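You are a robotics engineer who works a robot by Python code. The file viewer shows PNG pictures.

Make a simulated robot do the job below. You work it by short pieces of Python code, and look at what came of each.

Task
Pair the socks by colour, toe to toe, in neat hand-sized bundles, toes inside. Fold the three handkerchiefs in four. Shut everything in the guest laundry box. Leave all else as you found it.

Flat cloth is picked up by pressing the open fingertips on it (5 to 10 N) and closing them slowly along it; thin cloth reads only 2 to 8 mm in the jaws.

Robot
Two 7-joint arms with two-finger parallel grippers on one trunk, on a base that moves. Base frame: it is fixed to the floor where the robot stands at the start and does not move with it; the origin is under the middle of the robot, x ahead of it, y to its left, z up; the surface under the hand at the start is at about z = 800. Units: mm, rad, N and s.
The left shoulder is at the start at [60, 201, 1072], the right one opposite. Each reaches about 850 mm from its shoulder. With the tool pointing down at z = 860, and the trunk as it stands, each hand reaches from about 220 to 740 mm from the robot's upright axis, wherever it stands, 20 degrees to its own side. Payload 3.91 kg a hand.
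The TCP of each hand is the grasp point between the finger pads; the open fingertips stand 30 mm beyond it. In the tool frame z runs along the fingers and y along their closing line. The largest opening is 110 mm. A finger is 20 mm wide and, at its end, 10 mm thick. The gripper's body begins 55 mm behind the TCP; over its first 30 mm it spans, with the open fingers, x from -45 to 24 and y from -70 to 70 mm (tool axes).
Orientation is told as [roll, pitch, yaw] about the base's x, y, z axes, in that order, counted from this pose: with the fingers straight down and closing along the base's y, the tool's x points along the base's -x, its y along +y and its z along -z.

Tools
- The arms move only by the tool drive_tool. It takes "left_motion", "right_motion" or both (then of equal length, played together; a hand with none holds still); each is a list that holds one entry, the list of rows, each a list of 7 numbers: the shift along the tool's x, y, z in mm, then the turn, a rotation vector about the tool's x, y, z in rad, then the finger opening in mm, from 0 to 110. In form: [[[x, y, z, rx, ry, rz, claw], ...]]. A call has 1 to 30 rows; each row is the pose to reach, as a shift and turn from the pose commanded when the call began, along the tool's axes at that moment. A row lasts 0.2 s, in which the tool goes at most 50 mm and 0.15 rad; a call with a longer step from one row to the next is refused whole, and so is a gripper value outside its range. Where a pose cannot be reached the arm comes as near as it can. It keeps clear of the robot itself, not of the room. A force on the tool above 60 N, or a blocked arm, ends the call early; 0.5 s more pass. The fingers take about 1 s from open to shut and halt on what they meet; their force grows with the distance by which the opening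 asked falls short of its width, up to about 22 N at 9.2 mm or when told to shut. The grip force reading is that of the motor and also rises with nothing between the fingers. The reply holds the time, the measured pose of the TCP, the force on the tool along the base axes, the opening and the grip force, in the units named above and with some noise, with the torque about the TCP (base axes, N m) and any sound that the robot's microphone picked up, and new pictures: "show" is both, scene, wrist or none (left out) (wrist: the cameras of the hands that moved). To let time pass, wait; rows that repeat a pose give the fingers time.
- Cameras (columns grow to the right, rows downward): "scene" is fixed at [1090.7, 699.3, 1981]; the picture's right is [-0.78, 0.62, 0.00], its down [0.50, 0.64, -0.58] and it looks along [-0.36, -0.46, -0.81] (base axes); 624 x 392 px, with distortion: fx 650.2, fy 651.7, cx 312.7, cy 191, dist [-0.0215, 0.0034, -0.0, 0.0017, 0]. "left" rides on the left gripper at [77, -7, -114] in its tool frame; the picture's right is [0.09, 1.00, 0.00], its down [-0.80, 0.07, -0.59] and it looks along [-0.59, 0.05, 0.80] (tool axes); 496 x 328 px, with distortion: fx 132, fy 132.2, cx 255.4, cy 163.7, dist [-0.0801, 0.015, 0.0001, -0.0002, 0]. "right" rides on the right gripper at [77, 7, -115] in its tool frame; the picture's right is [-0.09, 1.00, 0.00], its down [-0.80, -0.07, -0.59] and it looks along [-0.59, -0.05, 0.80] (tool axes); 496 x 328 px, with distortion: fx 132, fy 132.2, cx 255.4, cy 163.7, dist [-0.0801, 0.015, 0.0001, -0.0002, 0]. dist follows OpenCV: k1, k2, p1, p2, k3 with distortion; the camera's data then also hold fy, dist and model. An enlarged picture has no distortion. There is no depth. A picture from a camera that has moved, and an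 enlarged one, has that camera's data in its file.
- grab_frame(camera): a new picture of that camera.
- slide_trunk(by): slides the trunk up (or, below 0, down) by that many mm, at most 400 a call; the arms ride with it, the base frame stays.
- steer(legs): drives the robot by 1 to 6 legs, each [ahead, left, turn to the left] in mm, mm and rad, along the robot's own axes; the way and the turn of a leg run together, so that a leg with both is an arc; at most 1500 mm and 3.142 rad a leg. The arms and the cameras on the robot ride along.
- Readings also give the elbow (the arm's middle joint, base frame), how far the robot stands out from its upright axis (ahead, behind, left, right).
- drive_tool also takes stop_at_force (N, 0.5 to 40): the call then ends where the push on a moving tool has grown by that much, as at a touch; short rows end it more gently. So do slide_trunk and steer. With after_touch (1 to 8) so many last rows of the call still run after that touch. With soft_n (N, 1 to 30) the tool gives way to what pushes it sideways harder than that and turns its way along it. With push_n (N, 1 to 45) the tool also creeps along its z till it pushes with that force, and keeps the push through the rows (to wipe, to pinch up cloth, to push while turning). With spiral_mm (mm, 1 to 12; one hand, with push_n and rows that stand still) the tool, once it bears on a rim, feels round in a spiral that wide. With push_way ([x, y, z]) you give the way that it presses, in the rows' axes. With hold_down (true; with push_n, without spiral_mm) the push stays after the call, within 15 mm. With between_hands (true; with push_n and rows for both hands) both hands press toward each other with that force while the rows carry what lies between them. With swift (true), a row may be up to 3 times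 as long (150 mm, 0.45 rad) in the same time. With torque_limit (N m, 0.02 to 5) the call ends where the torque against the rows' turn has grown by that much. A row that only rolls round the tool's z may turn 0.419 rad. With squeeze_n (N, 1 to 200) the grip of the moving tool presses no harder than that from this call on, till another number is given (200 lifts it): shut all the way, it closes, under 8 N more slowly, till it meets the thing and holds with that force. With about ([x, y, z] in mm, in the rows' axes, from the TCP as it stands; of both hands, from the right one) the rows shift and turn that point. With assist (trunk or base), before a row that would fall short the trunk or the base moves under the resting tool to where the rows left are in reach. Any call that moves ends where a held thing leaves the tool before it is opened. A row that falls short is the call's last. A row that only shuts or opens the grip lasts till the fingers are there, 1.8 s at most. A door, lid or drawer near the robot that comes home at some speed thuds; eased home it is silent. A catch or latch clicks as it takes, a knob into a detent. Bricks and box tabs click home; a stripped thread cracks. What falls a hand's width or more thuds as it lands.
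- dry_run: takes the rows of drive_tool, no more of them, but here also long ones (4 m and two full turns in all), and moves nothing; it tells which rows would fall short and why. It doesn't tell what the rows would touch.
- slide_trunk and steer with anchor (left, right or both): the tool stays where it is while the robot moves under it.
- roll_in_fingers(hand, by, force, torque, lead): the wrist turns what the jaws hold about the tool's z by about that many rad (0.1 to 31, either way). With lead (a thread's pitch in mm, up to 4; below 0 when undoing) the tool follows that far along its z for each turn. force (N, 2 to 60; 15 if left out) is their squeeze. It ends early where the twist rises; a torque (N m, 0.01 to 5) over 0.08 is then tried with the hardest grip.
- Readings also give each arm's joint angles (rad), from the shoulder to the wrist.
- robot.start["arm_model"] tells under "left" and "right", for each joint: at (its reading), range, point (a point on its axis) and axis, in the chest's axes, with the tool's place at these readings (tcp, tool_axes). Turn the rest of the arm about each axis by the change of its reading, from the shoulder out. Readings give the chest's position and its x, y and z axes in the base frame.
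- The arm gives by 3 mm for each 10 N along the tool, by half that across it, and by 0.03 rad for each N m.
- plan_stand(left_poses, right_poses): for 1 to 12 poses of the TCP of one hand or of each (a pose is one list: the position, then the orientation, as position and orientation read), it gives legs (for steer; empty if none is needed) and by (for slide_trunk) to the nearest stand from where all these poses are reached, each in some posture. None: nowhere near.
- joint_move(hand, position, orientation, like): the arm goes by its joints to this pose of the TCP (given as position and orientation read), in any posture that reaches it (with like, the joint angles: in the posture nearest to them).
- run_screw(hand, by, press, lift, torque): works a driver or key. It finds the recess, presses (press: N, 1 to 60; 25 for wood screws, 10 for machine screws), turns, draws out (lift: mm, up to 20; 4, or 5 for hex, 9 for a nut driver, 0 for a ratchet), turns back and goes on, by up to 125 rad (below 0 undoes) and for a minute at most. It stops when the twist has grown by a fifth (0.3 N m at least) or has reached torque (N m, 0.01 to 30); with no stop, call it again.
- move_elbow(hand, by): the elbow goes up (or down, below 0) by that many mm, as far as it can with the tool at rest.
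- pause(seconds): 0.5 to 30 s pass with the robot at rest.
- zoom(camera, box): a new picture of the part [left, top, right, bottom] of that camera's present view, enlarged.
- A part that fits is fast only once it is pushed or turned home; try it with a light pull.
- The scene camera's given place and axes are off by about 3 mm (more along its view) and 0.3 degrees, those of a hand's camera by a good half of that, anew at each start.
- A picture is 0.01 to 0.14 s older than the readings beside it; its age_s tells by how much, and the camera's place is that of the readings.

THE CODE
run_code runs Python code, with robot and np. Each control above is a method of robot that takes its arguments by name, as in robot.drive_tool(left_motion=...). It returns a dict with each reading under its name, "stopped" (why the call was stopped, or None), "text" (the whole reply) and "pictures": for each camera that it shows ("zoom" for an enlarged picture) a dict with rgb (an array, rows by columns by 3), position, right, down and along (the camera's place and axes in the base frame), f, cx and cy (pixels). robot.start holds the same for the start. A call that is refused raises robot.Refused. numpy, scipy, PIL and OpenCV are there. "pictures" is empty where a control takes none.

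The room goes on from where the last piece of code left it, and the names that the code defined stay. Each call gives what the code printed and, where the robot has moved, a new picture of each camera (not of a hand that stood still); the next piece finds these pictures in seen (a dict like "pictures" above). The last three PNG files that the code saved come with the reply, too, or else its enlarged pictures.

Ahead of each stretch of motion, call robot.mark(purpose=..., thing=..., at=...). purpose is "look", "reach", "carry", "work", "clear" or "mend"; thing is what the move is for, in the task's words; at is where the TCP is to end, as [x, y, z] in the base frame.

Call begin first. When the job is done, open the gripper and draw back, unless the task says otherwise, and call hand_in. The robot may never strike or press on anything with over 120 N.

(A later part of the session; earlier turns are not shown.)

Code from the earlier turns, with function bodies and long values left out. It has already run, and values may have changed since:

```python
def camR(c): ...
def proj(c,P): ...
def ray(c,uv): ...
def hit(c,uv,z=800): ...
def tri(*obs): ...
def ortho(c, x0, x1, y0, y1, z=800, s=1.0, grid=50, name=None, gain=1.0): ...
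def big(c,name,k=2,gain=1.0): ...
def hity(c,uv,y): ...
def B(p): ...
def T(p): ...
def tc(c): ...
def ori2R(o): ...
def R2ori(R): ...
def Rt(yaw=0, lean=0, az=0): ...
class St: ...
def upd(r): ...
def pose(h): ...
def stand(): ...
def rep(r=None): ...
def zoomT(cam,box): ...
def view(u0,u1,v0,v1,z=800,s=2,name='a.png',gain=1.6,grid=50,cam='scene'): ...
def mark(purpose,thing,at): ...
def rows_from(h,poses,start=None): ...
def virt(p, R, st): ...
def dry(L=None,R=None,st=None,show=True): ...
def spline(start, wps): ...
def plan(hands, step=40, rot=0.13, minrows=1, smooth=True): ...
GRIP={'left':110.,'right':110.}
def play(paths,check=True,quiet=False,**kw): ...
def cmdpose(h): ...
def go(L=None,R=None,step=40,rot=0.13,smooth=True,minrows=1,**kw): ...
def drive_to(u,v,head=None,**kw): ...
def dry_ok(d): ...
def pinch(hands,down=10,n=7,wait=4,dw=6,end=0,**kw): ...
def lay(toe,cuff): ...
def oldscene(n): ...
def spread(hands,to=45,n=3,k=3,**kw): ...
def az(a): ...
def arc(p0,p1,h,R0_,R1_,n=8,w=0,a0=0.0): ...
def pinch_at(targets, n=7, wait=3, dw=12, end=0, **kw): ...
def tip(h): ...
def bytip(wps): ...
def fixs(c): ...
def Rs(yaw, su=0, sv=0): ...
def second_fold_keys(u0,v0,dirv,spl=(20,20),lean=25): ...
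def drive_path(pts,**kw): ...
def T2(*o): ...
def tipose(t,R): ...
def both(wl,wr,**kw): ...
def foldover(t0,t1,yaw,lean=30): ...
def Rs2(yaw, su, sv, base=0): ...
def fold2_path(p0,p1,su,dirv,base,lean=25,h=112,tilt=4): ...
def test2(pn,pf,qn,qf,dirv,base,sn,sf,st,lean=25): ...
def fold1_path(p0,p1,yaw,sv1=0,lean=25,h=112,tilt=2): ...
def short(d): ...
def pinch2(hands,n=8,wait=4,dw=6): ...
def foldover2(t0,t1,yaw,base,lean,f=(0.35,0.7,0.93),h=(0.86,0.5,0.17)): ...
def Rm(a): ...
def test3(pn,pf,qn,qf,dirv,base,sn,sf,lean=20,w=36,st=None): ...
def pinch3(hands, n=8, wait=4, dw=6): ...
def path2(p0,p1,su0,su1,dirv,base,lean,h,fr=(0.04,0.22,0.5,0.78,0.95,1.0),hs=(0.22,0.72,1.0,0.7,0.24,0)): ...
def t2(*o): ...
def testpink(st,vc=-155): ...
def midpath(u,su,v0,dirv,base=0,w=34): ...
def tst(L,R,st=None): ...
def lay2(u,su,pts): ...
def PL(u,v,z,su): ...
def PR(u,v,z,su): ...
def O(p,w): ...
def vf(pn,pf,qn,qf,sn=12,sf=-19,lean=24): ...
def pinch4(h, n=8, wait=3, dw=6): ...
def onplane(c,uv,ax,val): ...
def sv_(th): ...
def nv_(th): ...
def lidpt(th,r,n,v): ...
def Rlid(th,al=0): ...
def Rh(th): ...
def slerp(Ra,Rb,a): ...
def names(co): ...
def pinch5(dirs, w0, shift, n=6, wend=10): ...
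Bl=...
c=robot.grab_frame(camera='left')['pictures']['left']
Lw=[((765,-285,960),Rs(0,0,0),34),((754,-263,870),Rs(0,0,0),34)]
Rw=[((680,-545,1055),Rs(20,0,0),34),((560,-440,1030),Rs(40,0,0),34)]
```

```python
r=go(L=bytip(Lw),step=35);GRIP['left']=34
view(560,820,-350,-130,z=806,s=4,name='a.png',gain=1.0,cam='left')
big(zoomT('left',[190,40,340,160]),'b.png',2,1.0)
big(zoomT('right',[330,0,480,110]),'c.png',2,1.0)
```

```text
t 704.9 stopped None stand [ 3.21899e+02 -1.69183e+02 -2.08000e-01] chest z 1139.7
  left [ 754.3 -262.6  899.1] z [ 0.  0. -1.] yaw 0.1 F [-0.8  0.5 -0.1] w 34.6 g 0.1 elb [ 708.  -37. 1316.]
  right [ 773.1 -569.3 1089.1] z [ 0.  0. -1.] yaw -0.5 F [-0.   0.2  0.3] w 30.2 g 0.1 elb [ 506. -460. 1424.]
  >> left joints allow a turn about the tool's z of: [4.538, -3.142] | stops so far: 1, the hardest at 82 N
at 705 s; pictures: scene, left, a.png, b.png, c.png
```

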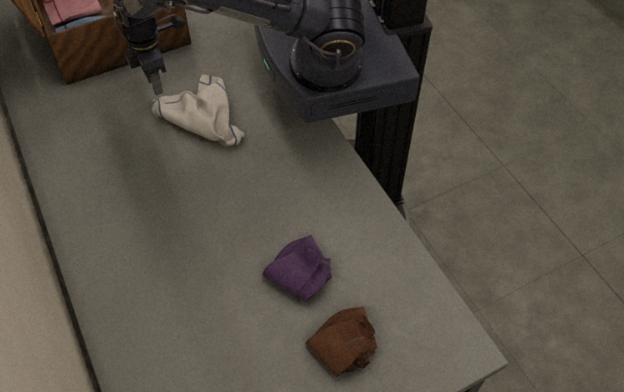

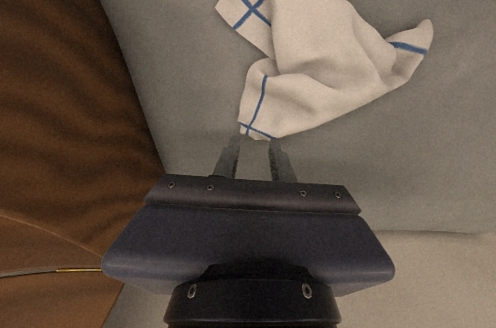

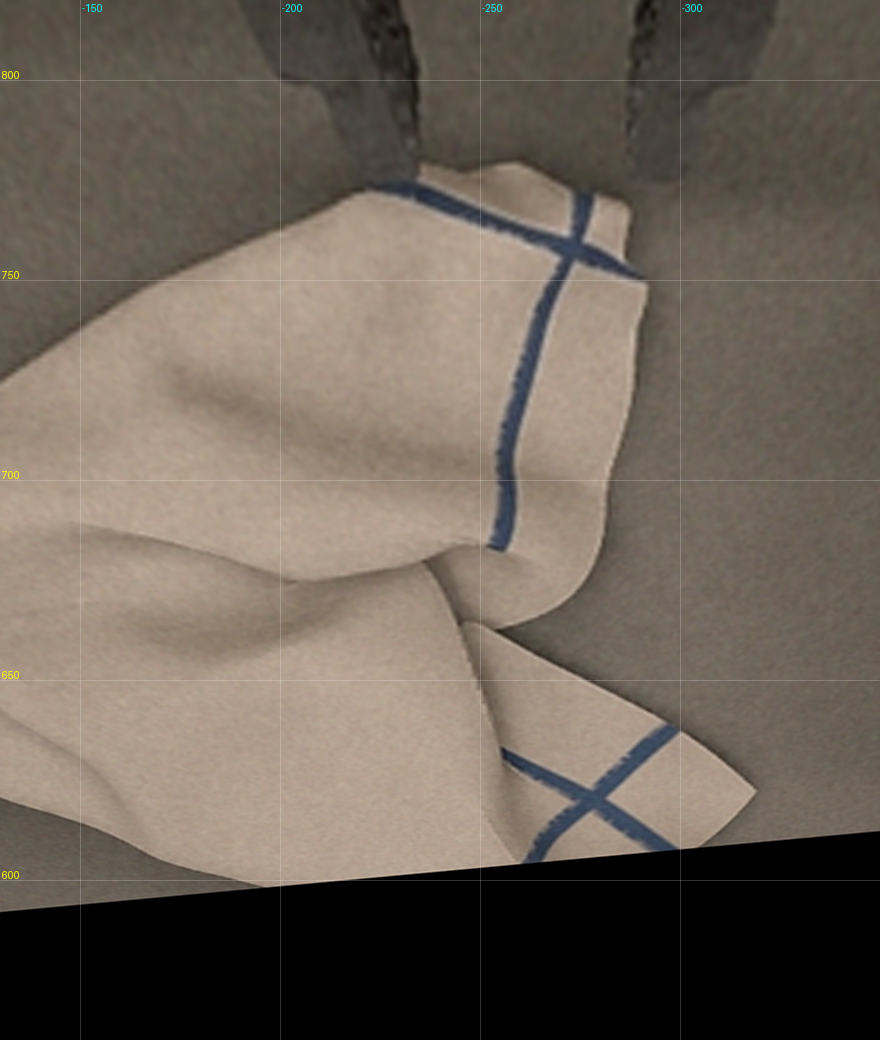

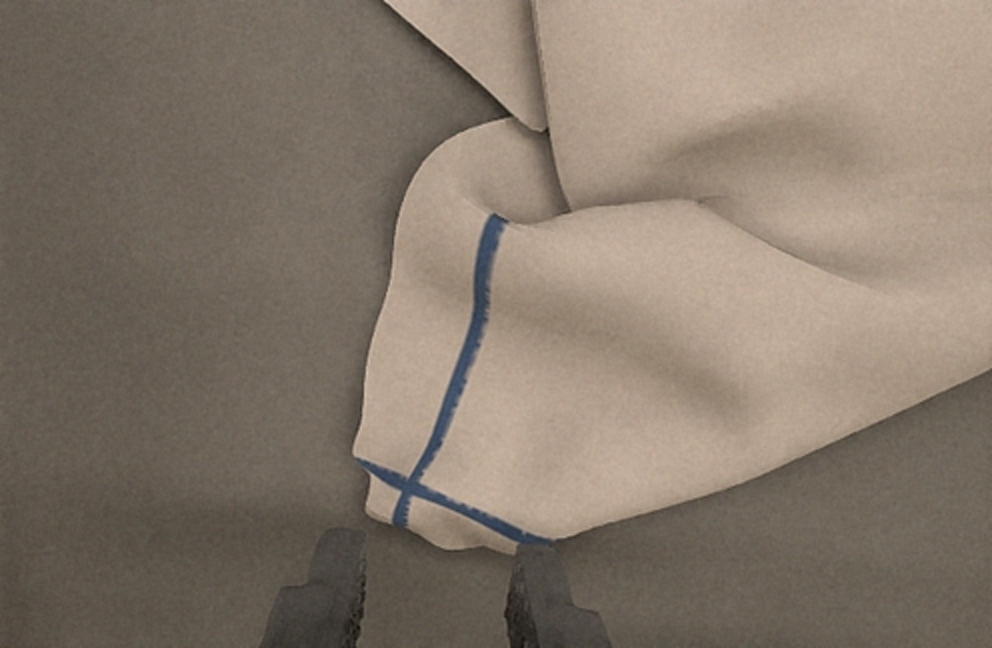

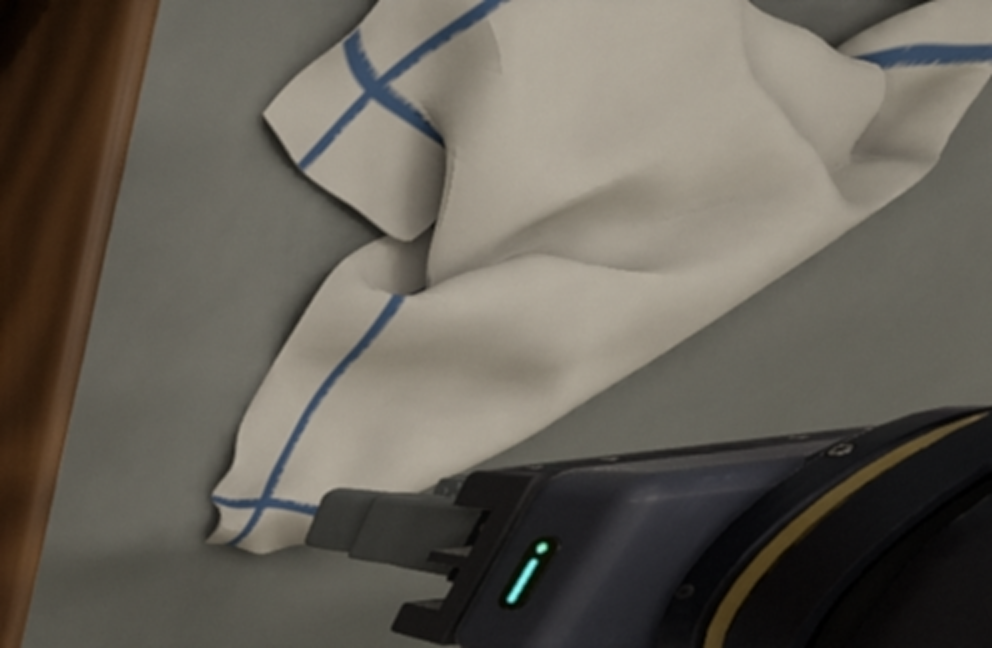

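```python
RB=Rs2(0,0,0,-16)
r=go(L=bytip([((754,-267,835),RB,32),((754,-268,805),RB,32)]),step=16,quiet=True);GRIP['left']=32
r=pinch4('left',n=7)
r=go(L=bytip([((760,-270,825),RB,0),((790,-272,850),Rs2(0,-4,0,-10),0),((830,-268,865),Rs2(0,-8,0,-5),0)]),step=22)
view(540,900,-380,-20,s=3,name='a.png',gain=1.4)
c=robot.grab_frame(camera='left')['pictures']['left'];big(c,'b.png',2,1.0)
view(540,900,-380,-20,s=3,name='c.png',gain=1.1,cam='right')
```

```text
t 710.8 stopped None stand [ 3.21899e+02 -1.69183e+02 -2.08000e-01] chest z 1139.0
  left [ 753.7 -268.5  831.3] z [ 0. -0. -1.] yaw -16.1 F [-0.7  1.1  4.6] w 2.1 g 21.7 elb [ 730.  -56. 1266.]
  right [ 772.9 -569.2 1089.2] z [ 0.  0. -1.] yaw -0.5 F [-0.1  0.1 -0.1] w 30.2 g 0.1 elb [ 506. -460. 1423.]
  >> left joints allow a turn about the tool's z of: [4.189, -3.316] | stops so far: 1, the hardest at 82 N
t 712.5 stopped None stand [ 3.21899e+02 -1.69183e+02 -2.08000e-01] chest z 1139.0
  left [ 834.4 -268.1  894.2] z [-0.14  0.01 -0.99] yaw -5.1 F [-0.7  0.2 -0.3] w 2.1 g 22.3 elb [ 738.  -32. 1258.]
  right [ 773.  -569.2 1089.2] z [ 0.  0. -1.] yaw -0.5 F [0.1 0.  0. ] w 30.2 g 0.0 elb [ 506. -460. 1423.]
  >> left joints allow a turn about the tool's z of: [4.014, -2.967] | stops so far: 1, the hardest at 82 N
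at 713 s; pictures: scene, left, a.png, b.png, c.png
```

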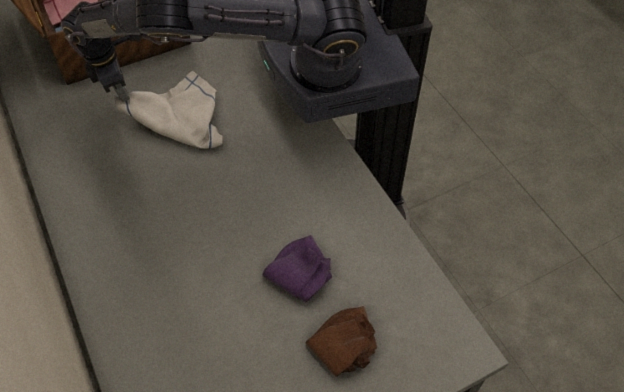

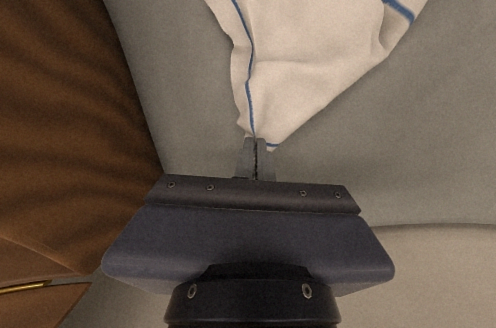

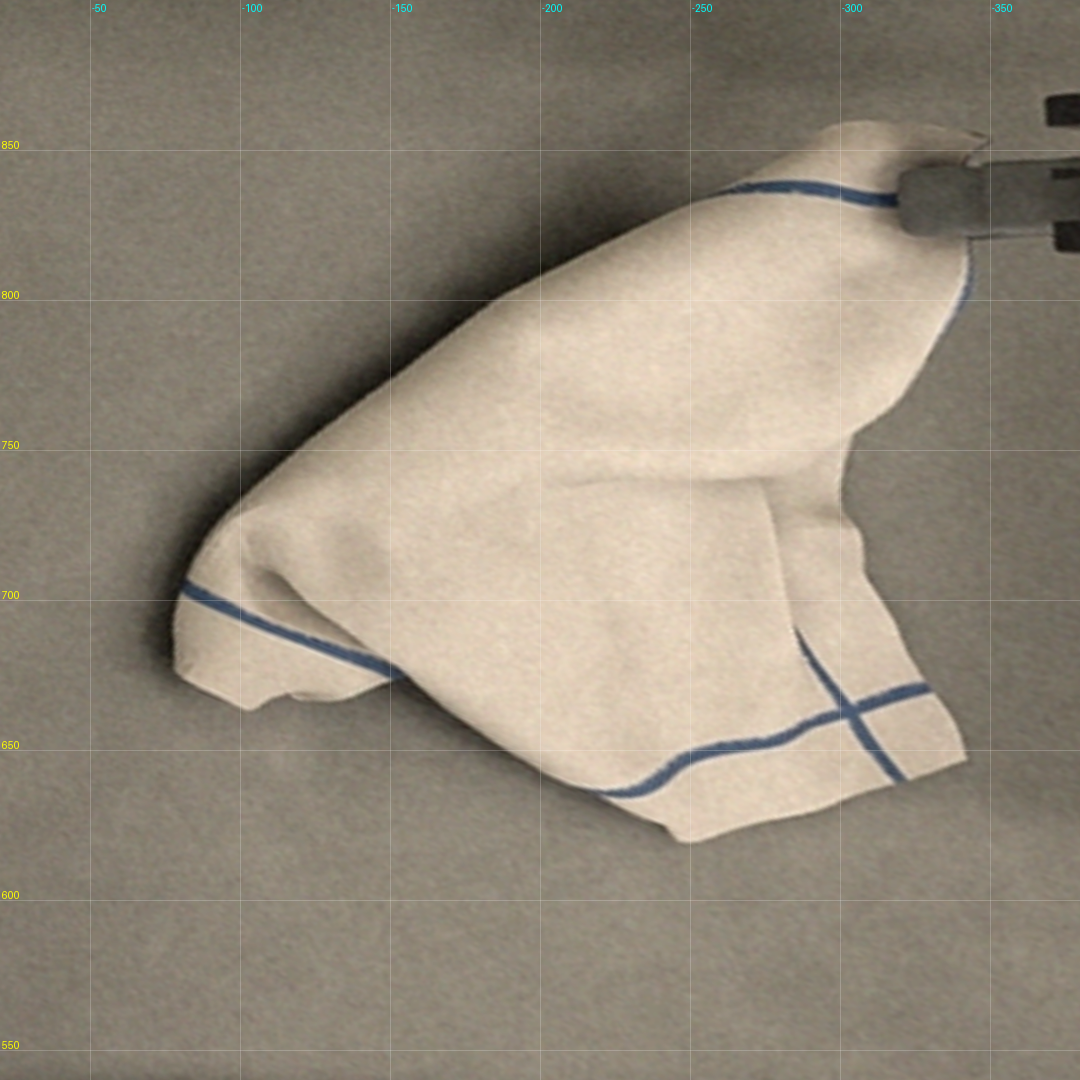

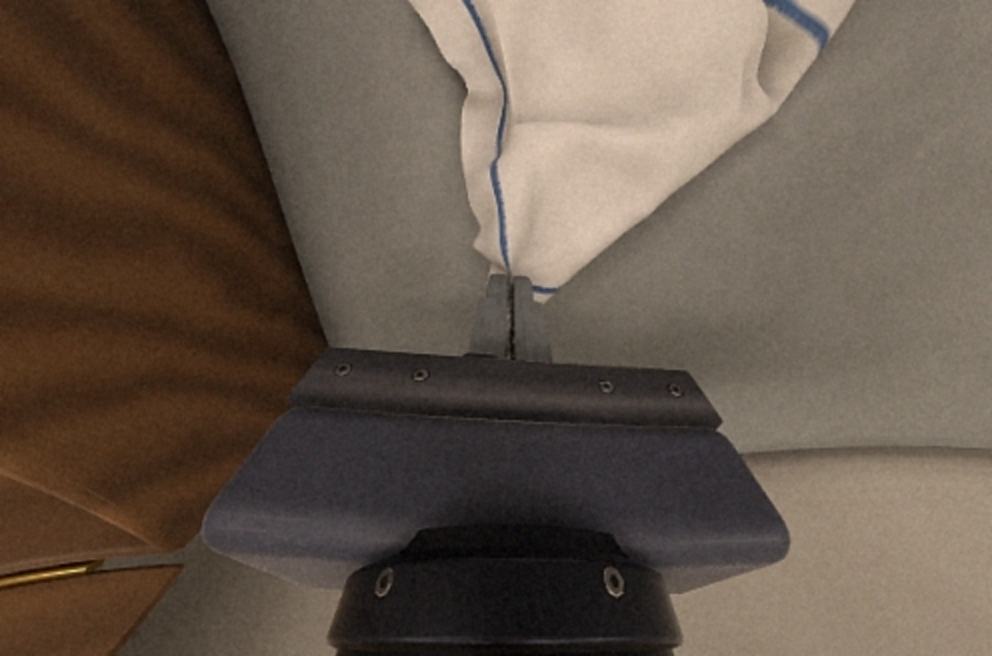

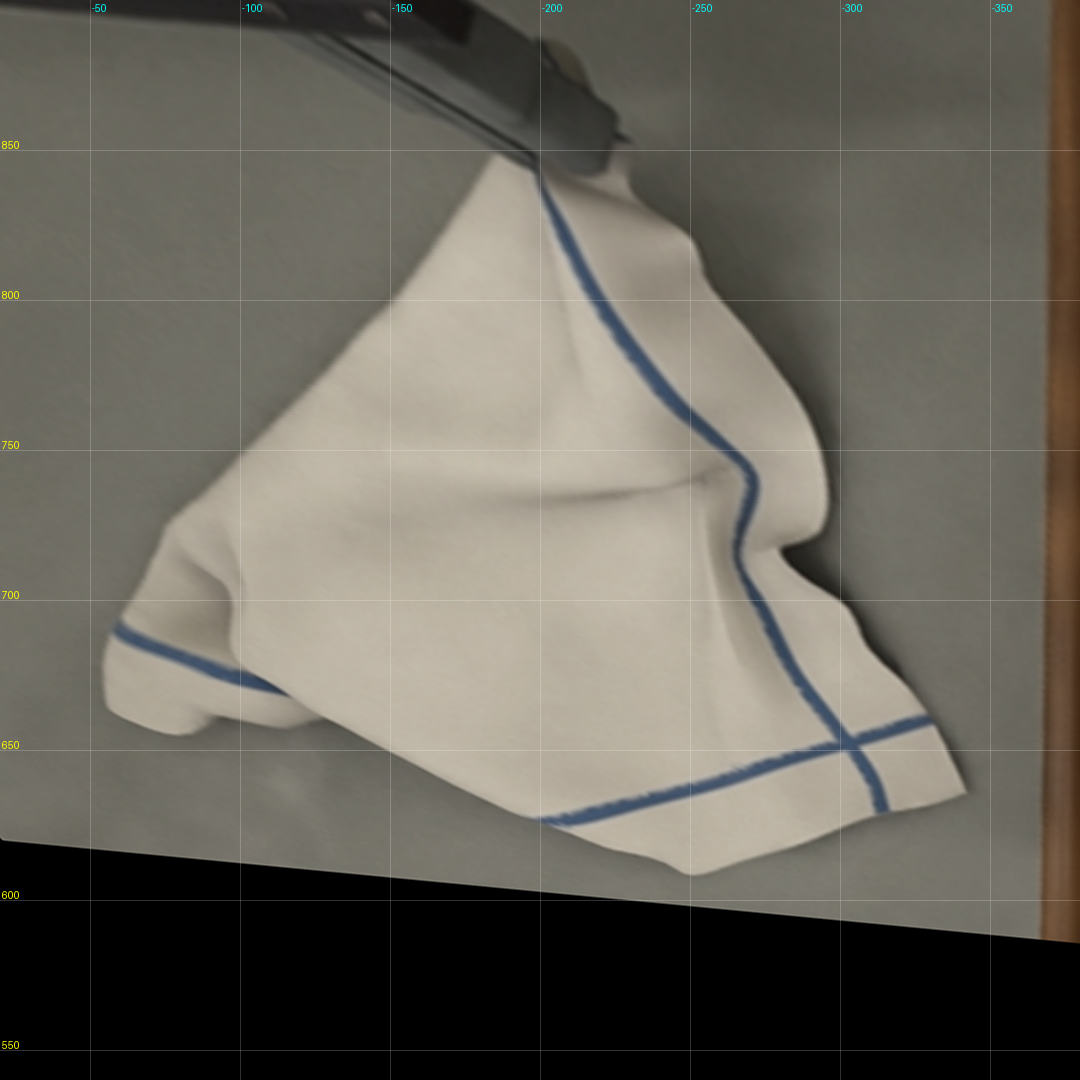

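```python
RA=Rs2(0,0,0,23)
Rw=[((690,-490,1055),Rs(8,0,0),32),((645,-350,1000),Rs(18,0,0),32),((651,-309,860),RA,32)]
print(tst(None,Rw+[((652,-308,802),RA,32)]))
r=go(R=bytip(Rw),step=38);GRIP['right']=32
view(580,760,-380,-200,z=803,s=5,name='a.png',gain=1.0,cam='right')
```

```text
every row is in reach
t 715.3 stopped None stand [ 3.21801e+02 -1.69202e+02 -2.08000e-01] chest z 1139.6
  left [ 833.9 -267.6  894.3] z [-0.14  0.01 -0.99] yaw -5.1 F [-0.6  0.3 -0.2] w 2.1 g 22.2 elb [ 738.  -32. 1258.]
  right [ 650.6 -307.8  890.2] z [ 0.  0. -1.] yaw 23.0 F [ 0.1 -0.3 -0.2] w 30.2 g 0.2 elb [ 561. -341. 1394.]
  >> right joints allow a turn about the tool's z of: [4.189, -3.84] | stops so far: 1, the hardest at 82 N
at 715 s; pictures: scene, right, a.png
```

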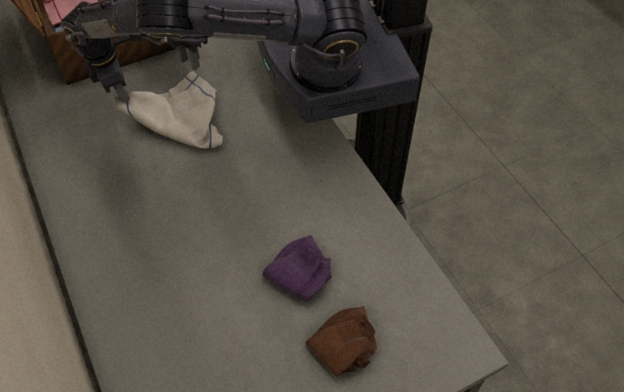

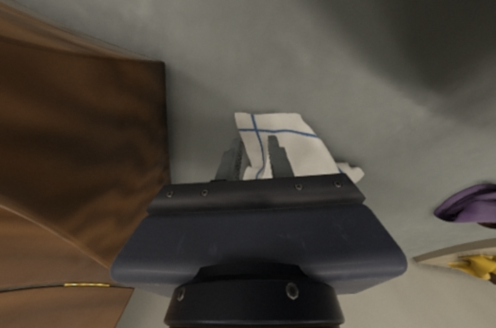

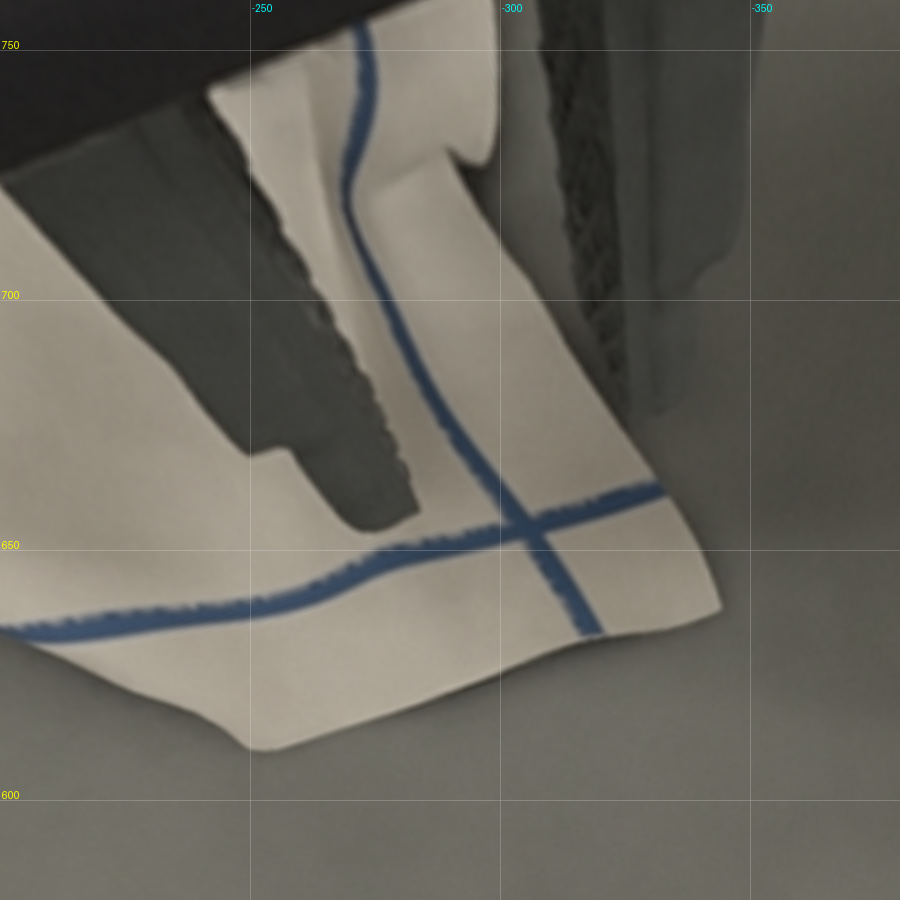

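```python
r=go(R=bytip([((653,-309,830),RA,32),((653,-309,804),RA,32)]),step=16,quiet=True)
r=pinch4('right',n=7)
assert pose('right')[2]>1.0
Lw=[((850,-262,875),Rs2(0,-6,0,-3),0),((878,-240,960),Rs(0,0,0),0),((882,-225,1085),Rs(0,4,0),0)]
Rw=[((655,-290,850),Rs2(0,0,0,14),0),((660,-245,955),Rs(3,0,0),0),((662,-225,1085),Rs(0,4,0),0)]
print(tst(Lw,Rw))
r=both(Lw,Rw,step=28)
big(zoomT('scene',[60,0,300,150]),'a.png',2,1.4)
c=robot.grab_frame(camera='left')['pictures']['left'];big(c,'b.png',2,1.0)
c=robot.grab_frame(camera='right')['pictures']['right'];big(c,'c.png',2,1.0)
```

```text
t 720.5 stopped None stand [ 3.21899e+02 -1.69183e+02 -2.08000e-01] chest z 1139.6
  left [ 834.3 -267.5  894.1] z [-0.14  0.01 -0.99] yaw -5.1 F [-0.6  0.3 -0.2] w 2.1 g 22.0 elb [ 738.  -32. 1258.]
  right [ 653.6 -309.8  831.1] z [-0.  0. -1.] yaw 23.0 F [0.5 0.1 4.7] w 7.2 g 13.2 elb [ 606. -327. 1345.]
  >> right joints allow a turn about the tool's z of: [4.363, -4.014] | stops so far: 1, the hardest at 82 N
every row is in reach
t 723.9 stopped None stand [ 3.21899e+02 -1.69183e+02 -2.08000e-01] chest z 1139.9
  left [ 880.3 -225.  1114. ] z [ 0.06 -0.   -1.  ] yaw -0.1 F [-1.   0.3 -0.3] w 2.1 g 21.6 elb [ 675.   18. 1368.]
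  right [ 658.8 -224.2 1114.5] z [ 0.07 -0.   -1.  ] yaw -0.0 F [ 0.5 -0.  -0.3] w 1.8 g 21.9 elb [ 404. -356. 1472.]
  >> left joints allow a turn about the tool's z of: [4.014, -2.269] | right joints allow a turn about the tool's z of: [2.618, -4.538] | stops so far: 1, the hardest at 82 N
at 726 s; pictures: scene, right, left, a.png, b.png, c.png
```

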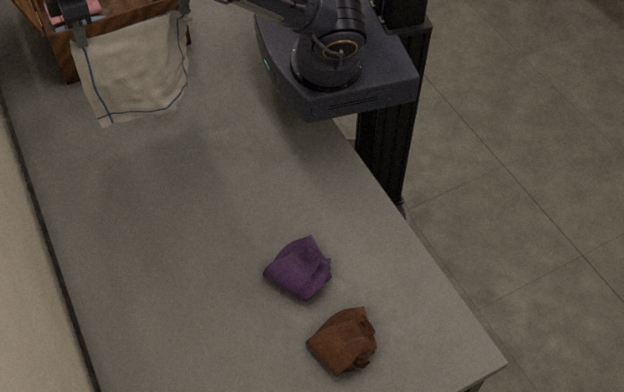

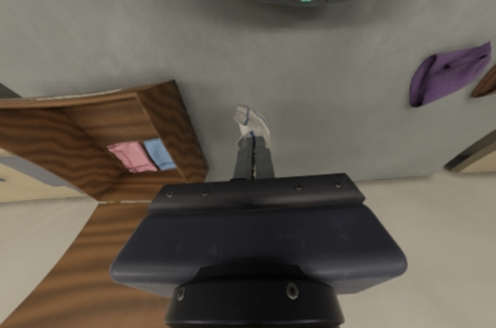

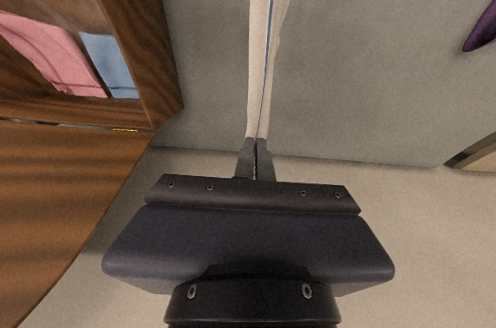

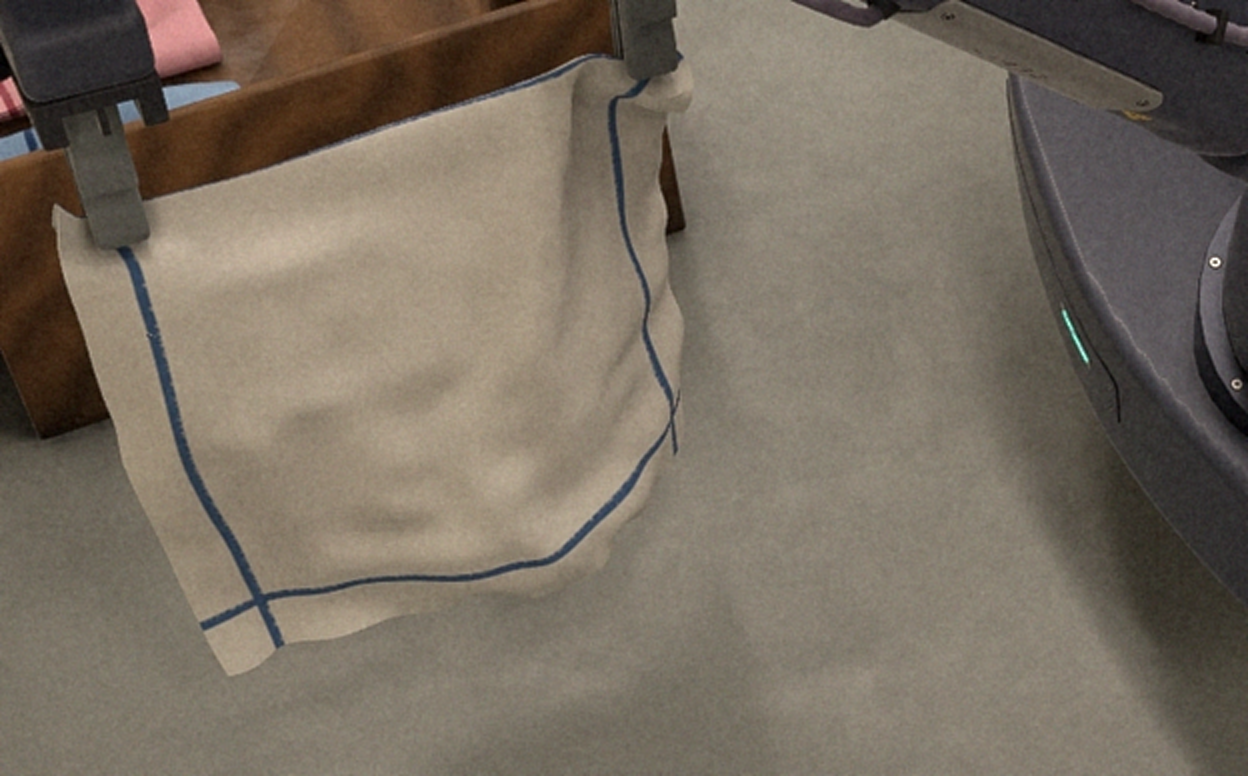

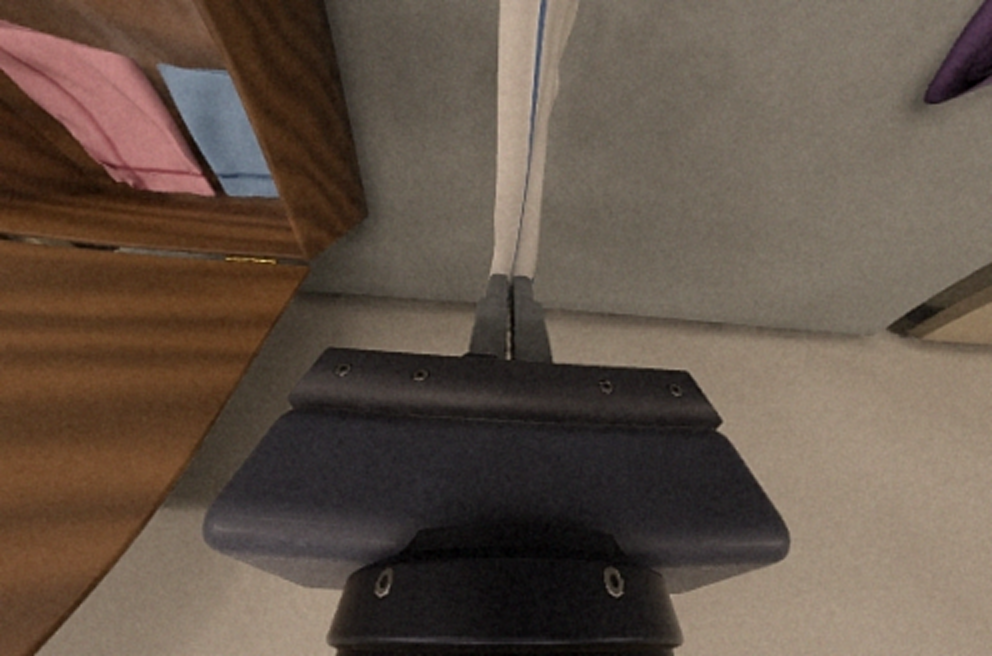

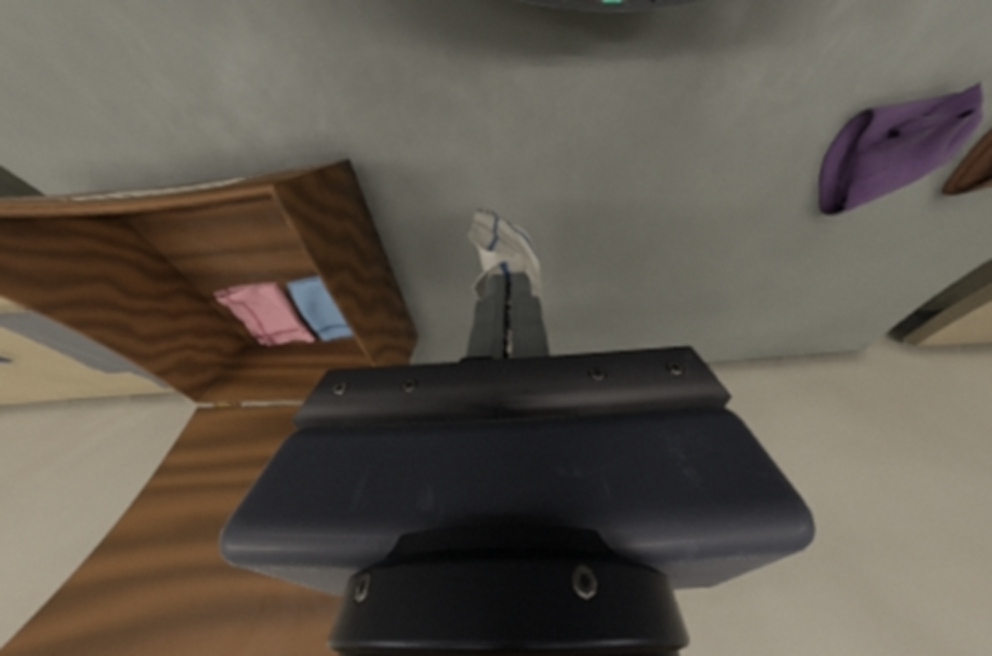

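```python
pts=[(-228,1062,0),(-190,1005,-5),(-120,930,-10),(-40,865,-14),(15,835,-16),(50,826,-16)]
Lw=[((882,v_,z_),Rs(0,2,s_),0) for v_,z_,s_ in pts]
Rw=[((660,v_,z_),Rs(0,4,s_),0) for v_,z_,s_ in pts]
print(tst(Lw,Rw))
```

```text
every row is in reach
at 726 s; pictures: scene
```

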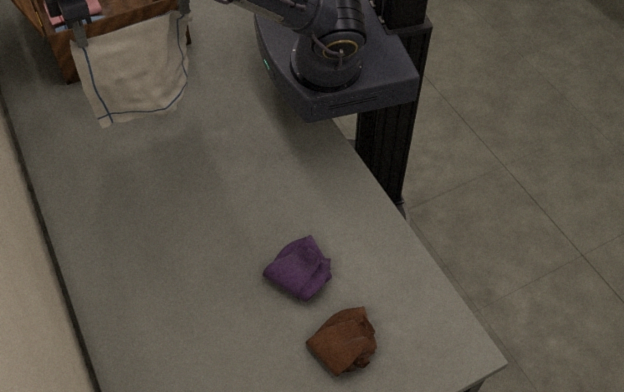

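```python
mark('mend','white handkerchief',(882,58,855))
r=both(Lw,Rw,step=28)
view(580,960,-300,120,s=2.5,name='a.png',gain=1.4)
view(580,960,-300,120,s=2.5,name='b.png',gain=1.0,cam='left')
view(580,960,-300,120,s=2.5,name='c.png',gain=1.0,cam='right')
```

```text
t 729.6 stopped None stand [ 3.21899e+02 -1.69183e+02 -2.08000e-01] chest z 1139.2
  left [880.1  58.  854.4] z [ 0.04 -0.27 -0.96] yaw 0.3 F [-1.2  0.2  0. ] w 2.1 g 22.1 elb [ 654.  246. 1234.]
  right [657.5  58.2 854.3] z [ 0.07 -0.28 -0.96] yaw -0.1 F [ 0.6 -0.3 -0.3] w 1.8 g 21.8 elb [ 477.  -81. 1232.]
  >> left joints allow a turn about the tool's z of: [3.491, -0.175] | right joints allow a turn about the tool's z of: [0.0, -4.363] | stops so far: 1, the hardest at 82 N
at 730 s; pictures: scene, right, left, a.png, b.png, c.png
```

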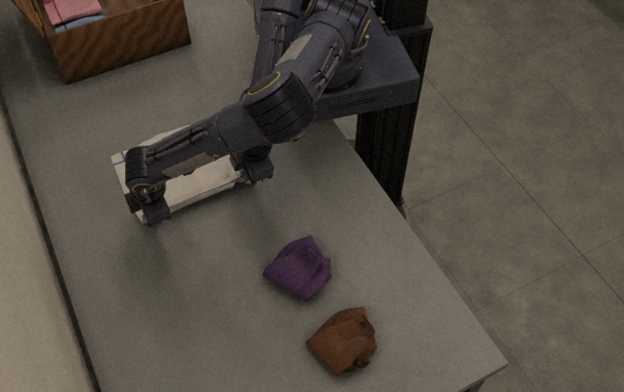

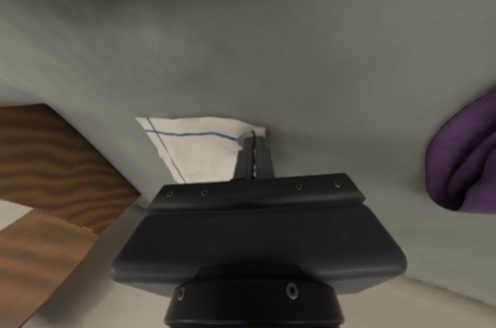

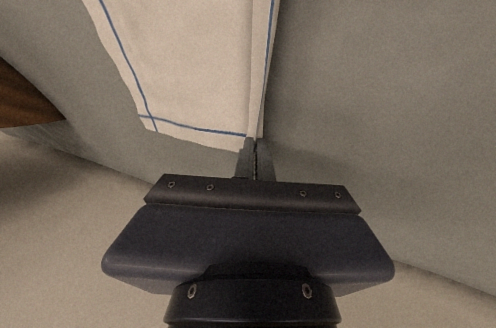

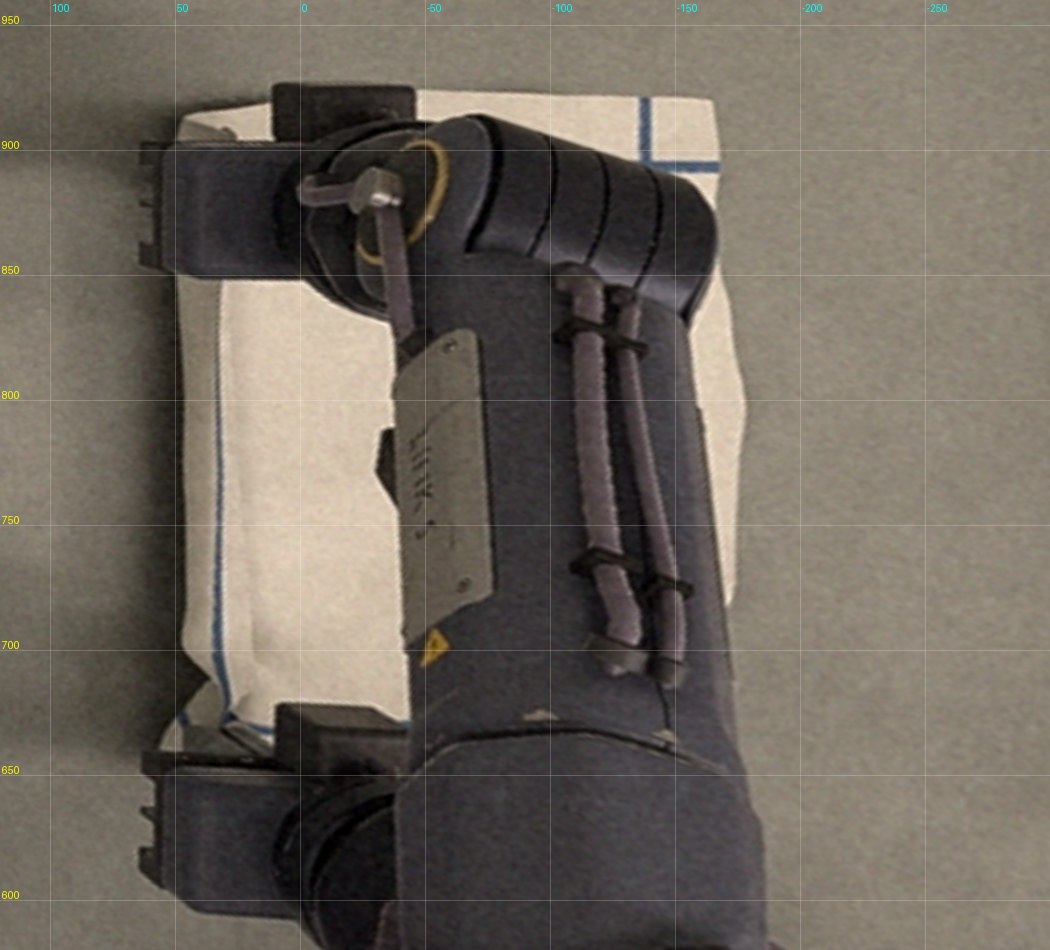

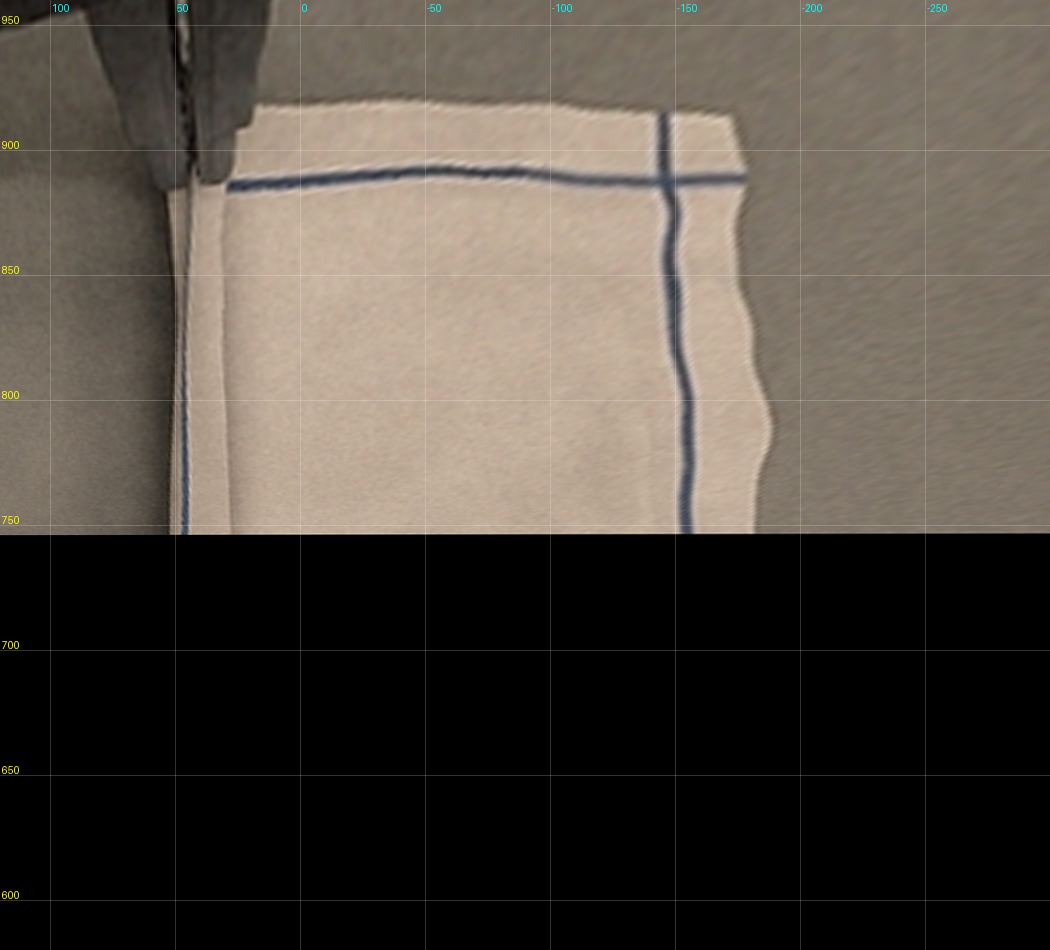

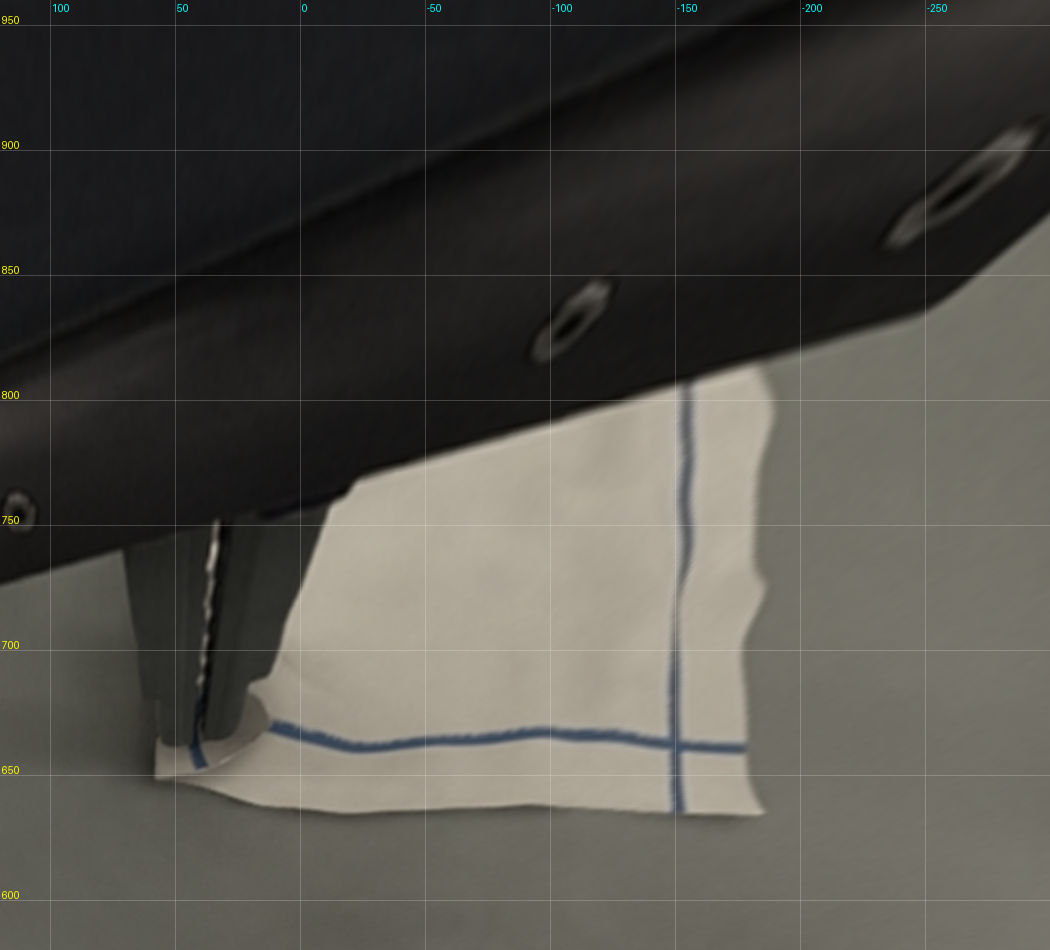

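```python
pts=[(32,850,-14),(-2,882,-8),(-40,893,0),(-80,880,8),(-115,846,16),(-134,816,20)]
Lw=[((883,v_,z_),Rs(0,2,s_),0) for v_,z_,s_ in pts]
Rw=[((661,v_,z_),Rs(0,3,s_),0) for v_,z_,s_ in pts]
print(tst(Lw,Rw))
mark('work','white handkerchief',(882,-144,844))
r=both(Lw,Rw,step=20)
view(580,960,-300,120,s=2.5,name='a.png',gain=1.4)
c=robot.grab_frame(camera='left')['pictures']['left'];big(c,'b.png',2,1.0)
c=robot.grab_frame(camera='right')['pictures']['right'];big(c,'c.png',2,1.0)
```

```text
every row is in reach
t 733.6 stopped None stand [ 3.21899e+02 -1.69183e+02 -2.08000e-01] chest z 1140.1
  left [ 882.1 -144.3  844.6] z [ 0.04  0.34 -0.94] yaw 0.1 F [-0.9  0.3 -0.2] w 2.1 g 21.8 elb [ 748.   -3. 1235.]
  right [ 661.3 -145.1  844.5] z [ 0.05  0.35 -0.94] yaw 0.3 F [ 0.1  0.  -0.1] w 1.8 g 21.8 elb [ 619. -327. 1328.]
  >> left joints allow a turn about the tool's z of: [4.189, -2.443] | right joints allow a turn about the tool's z of: [3.84, -4.712] | stops so far: 1, the hardest at 82 N
at 734 s; pictures: scene, right, left, a.png, b.png, c.png
```

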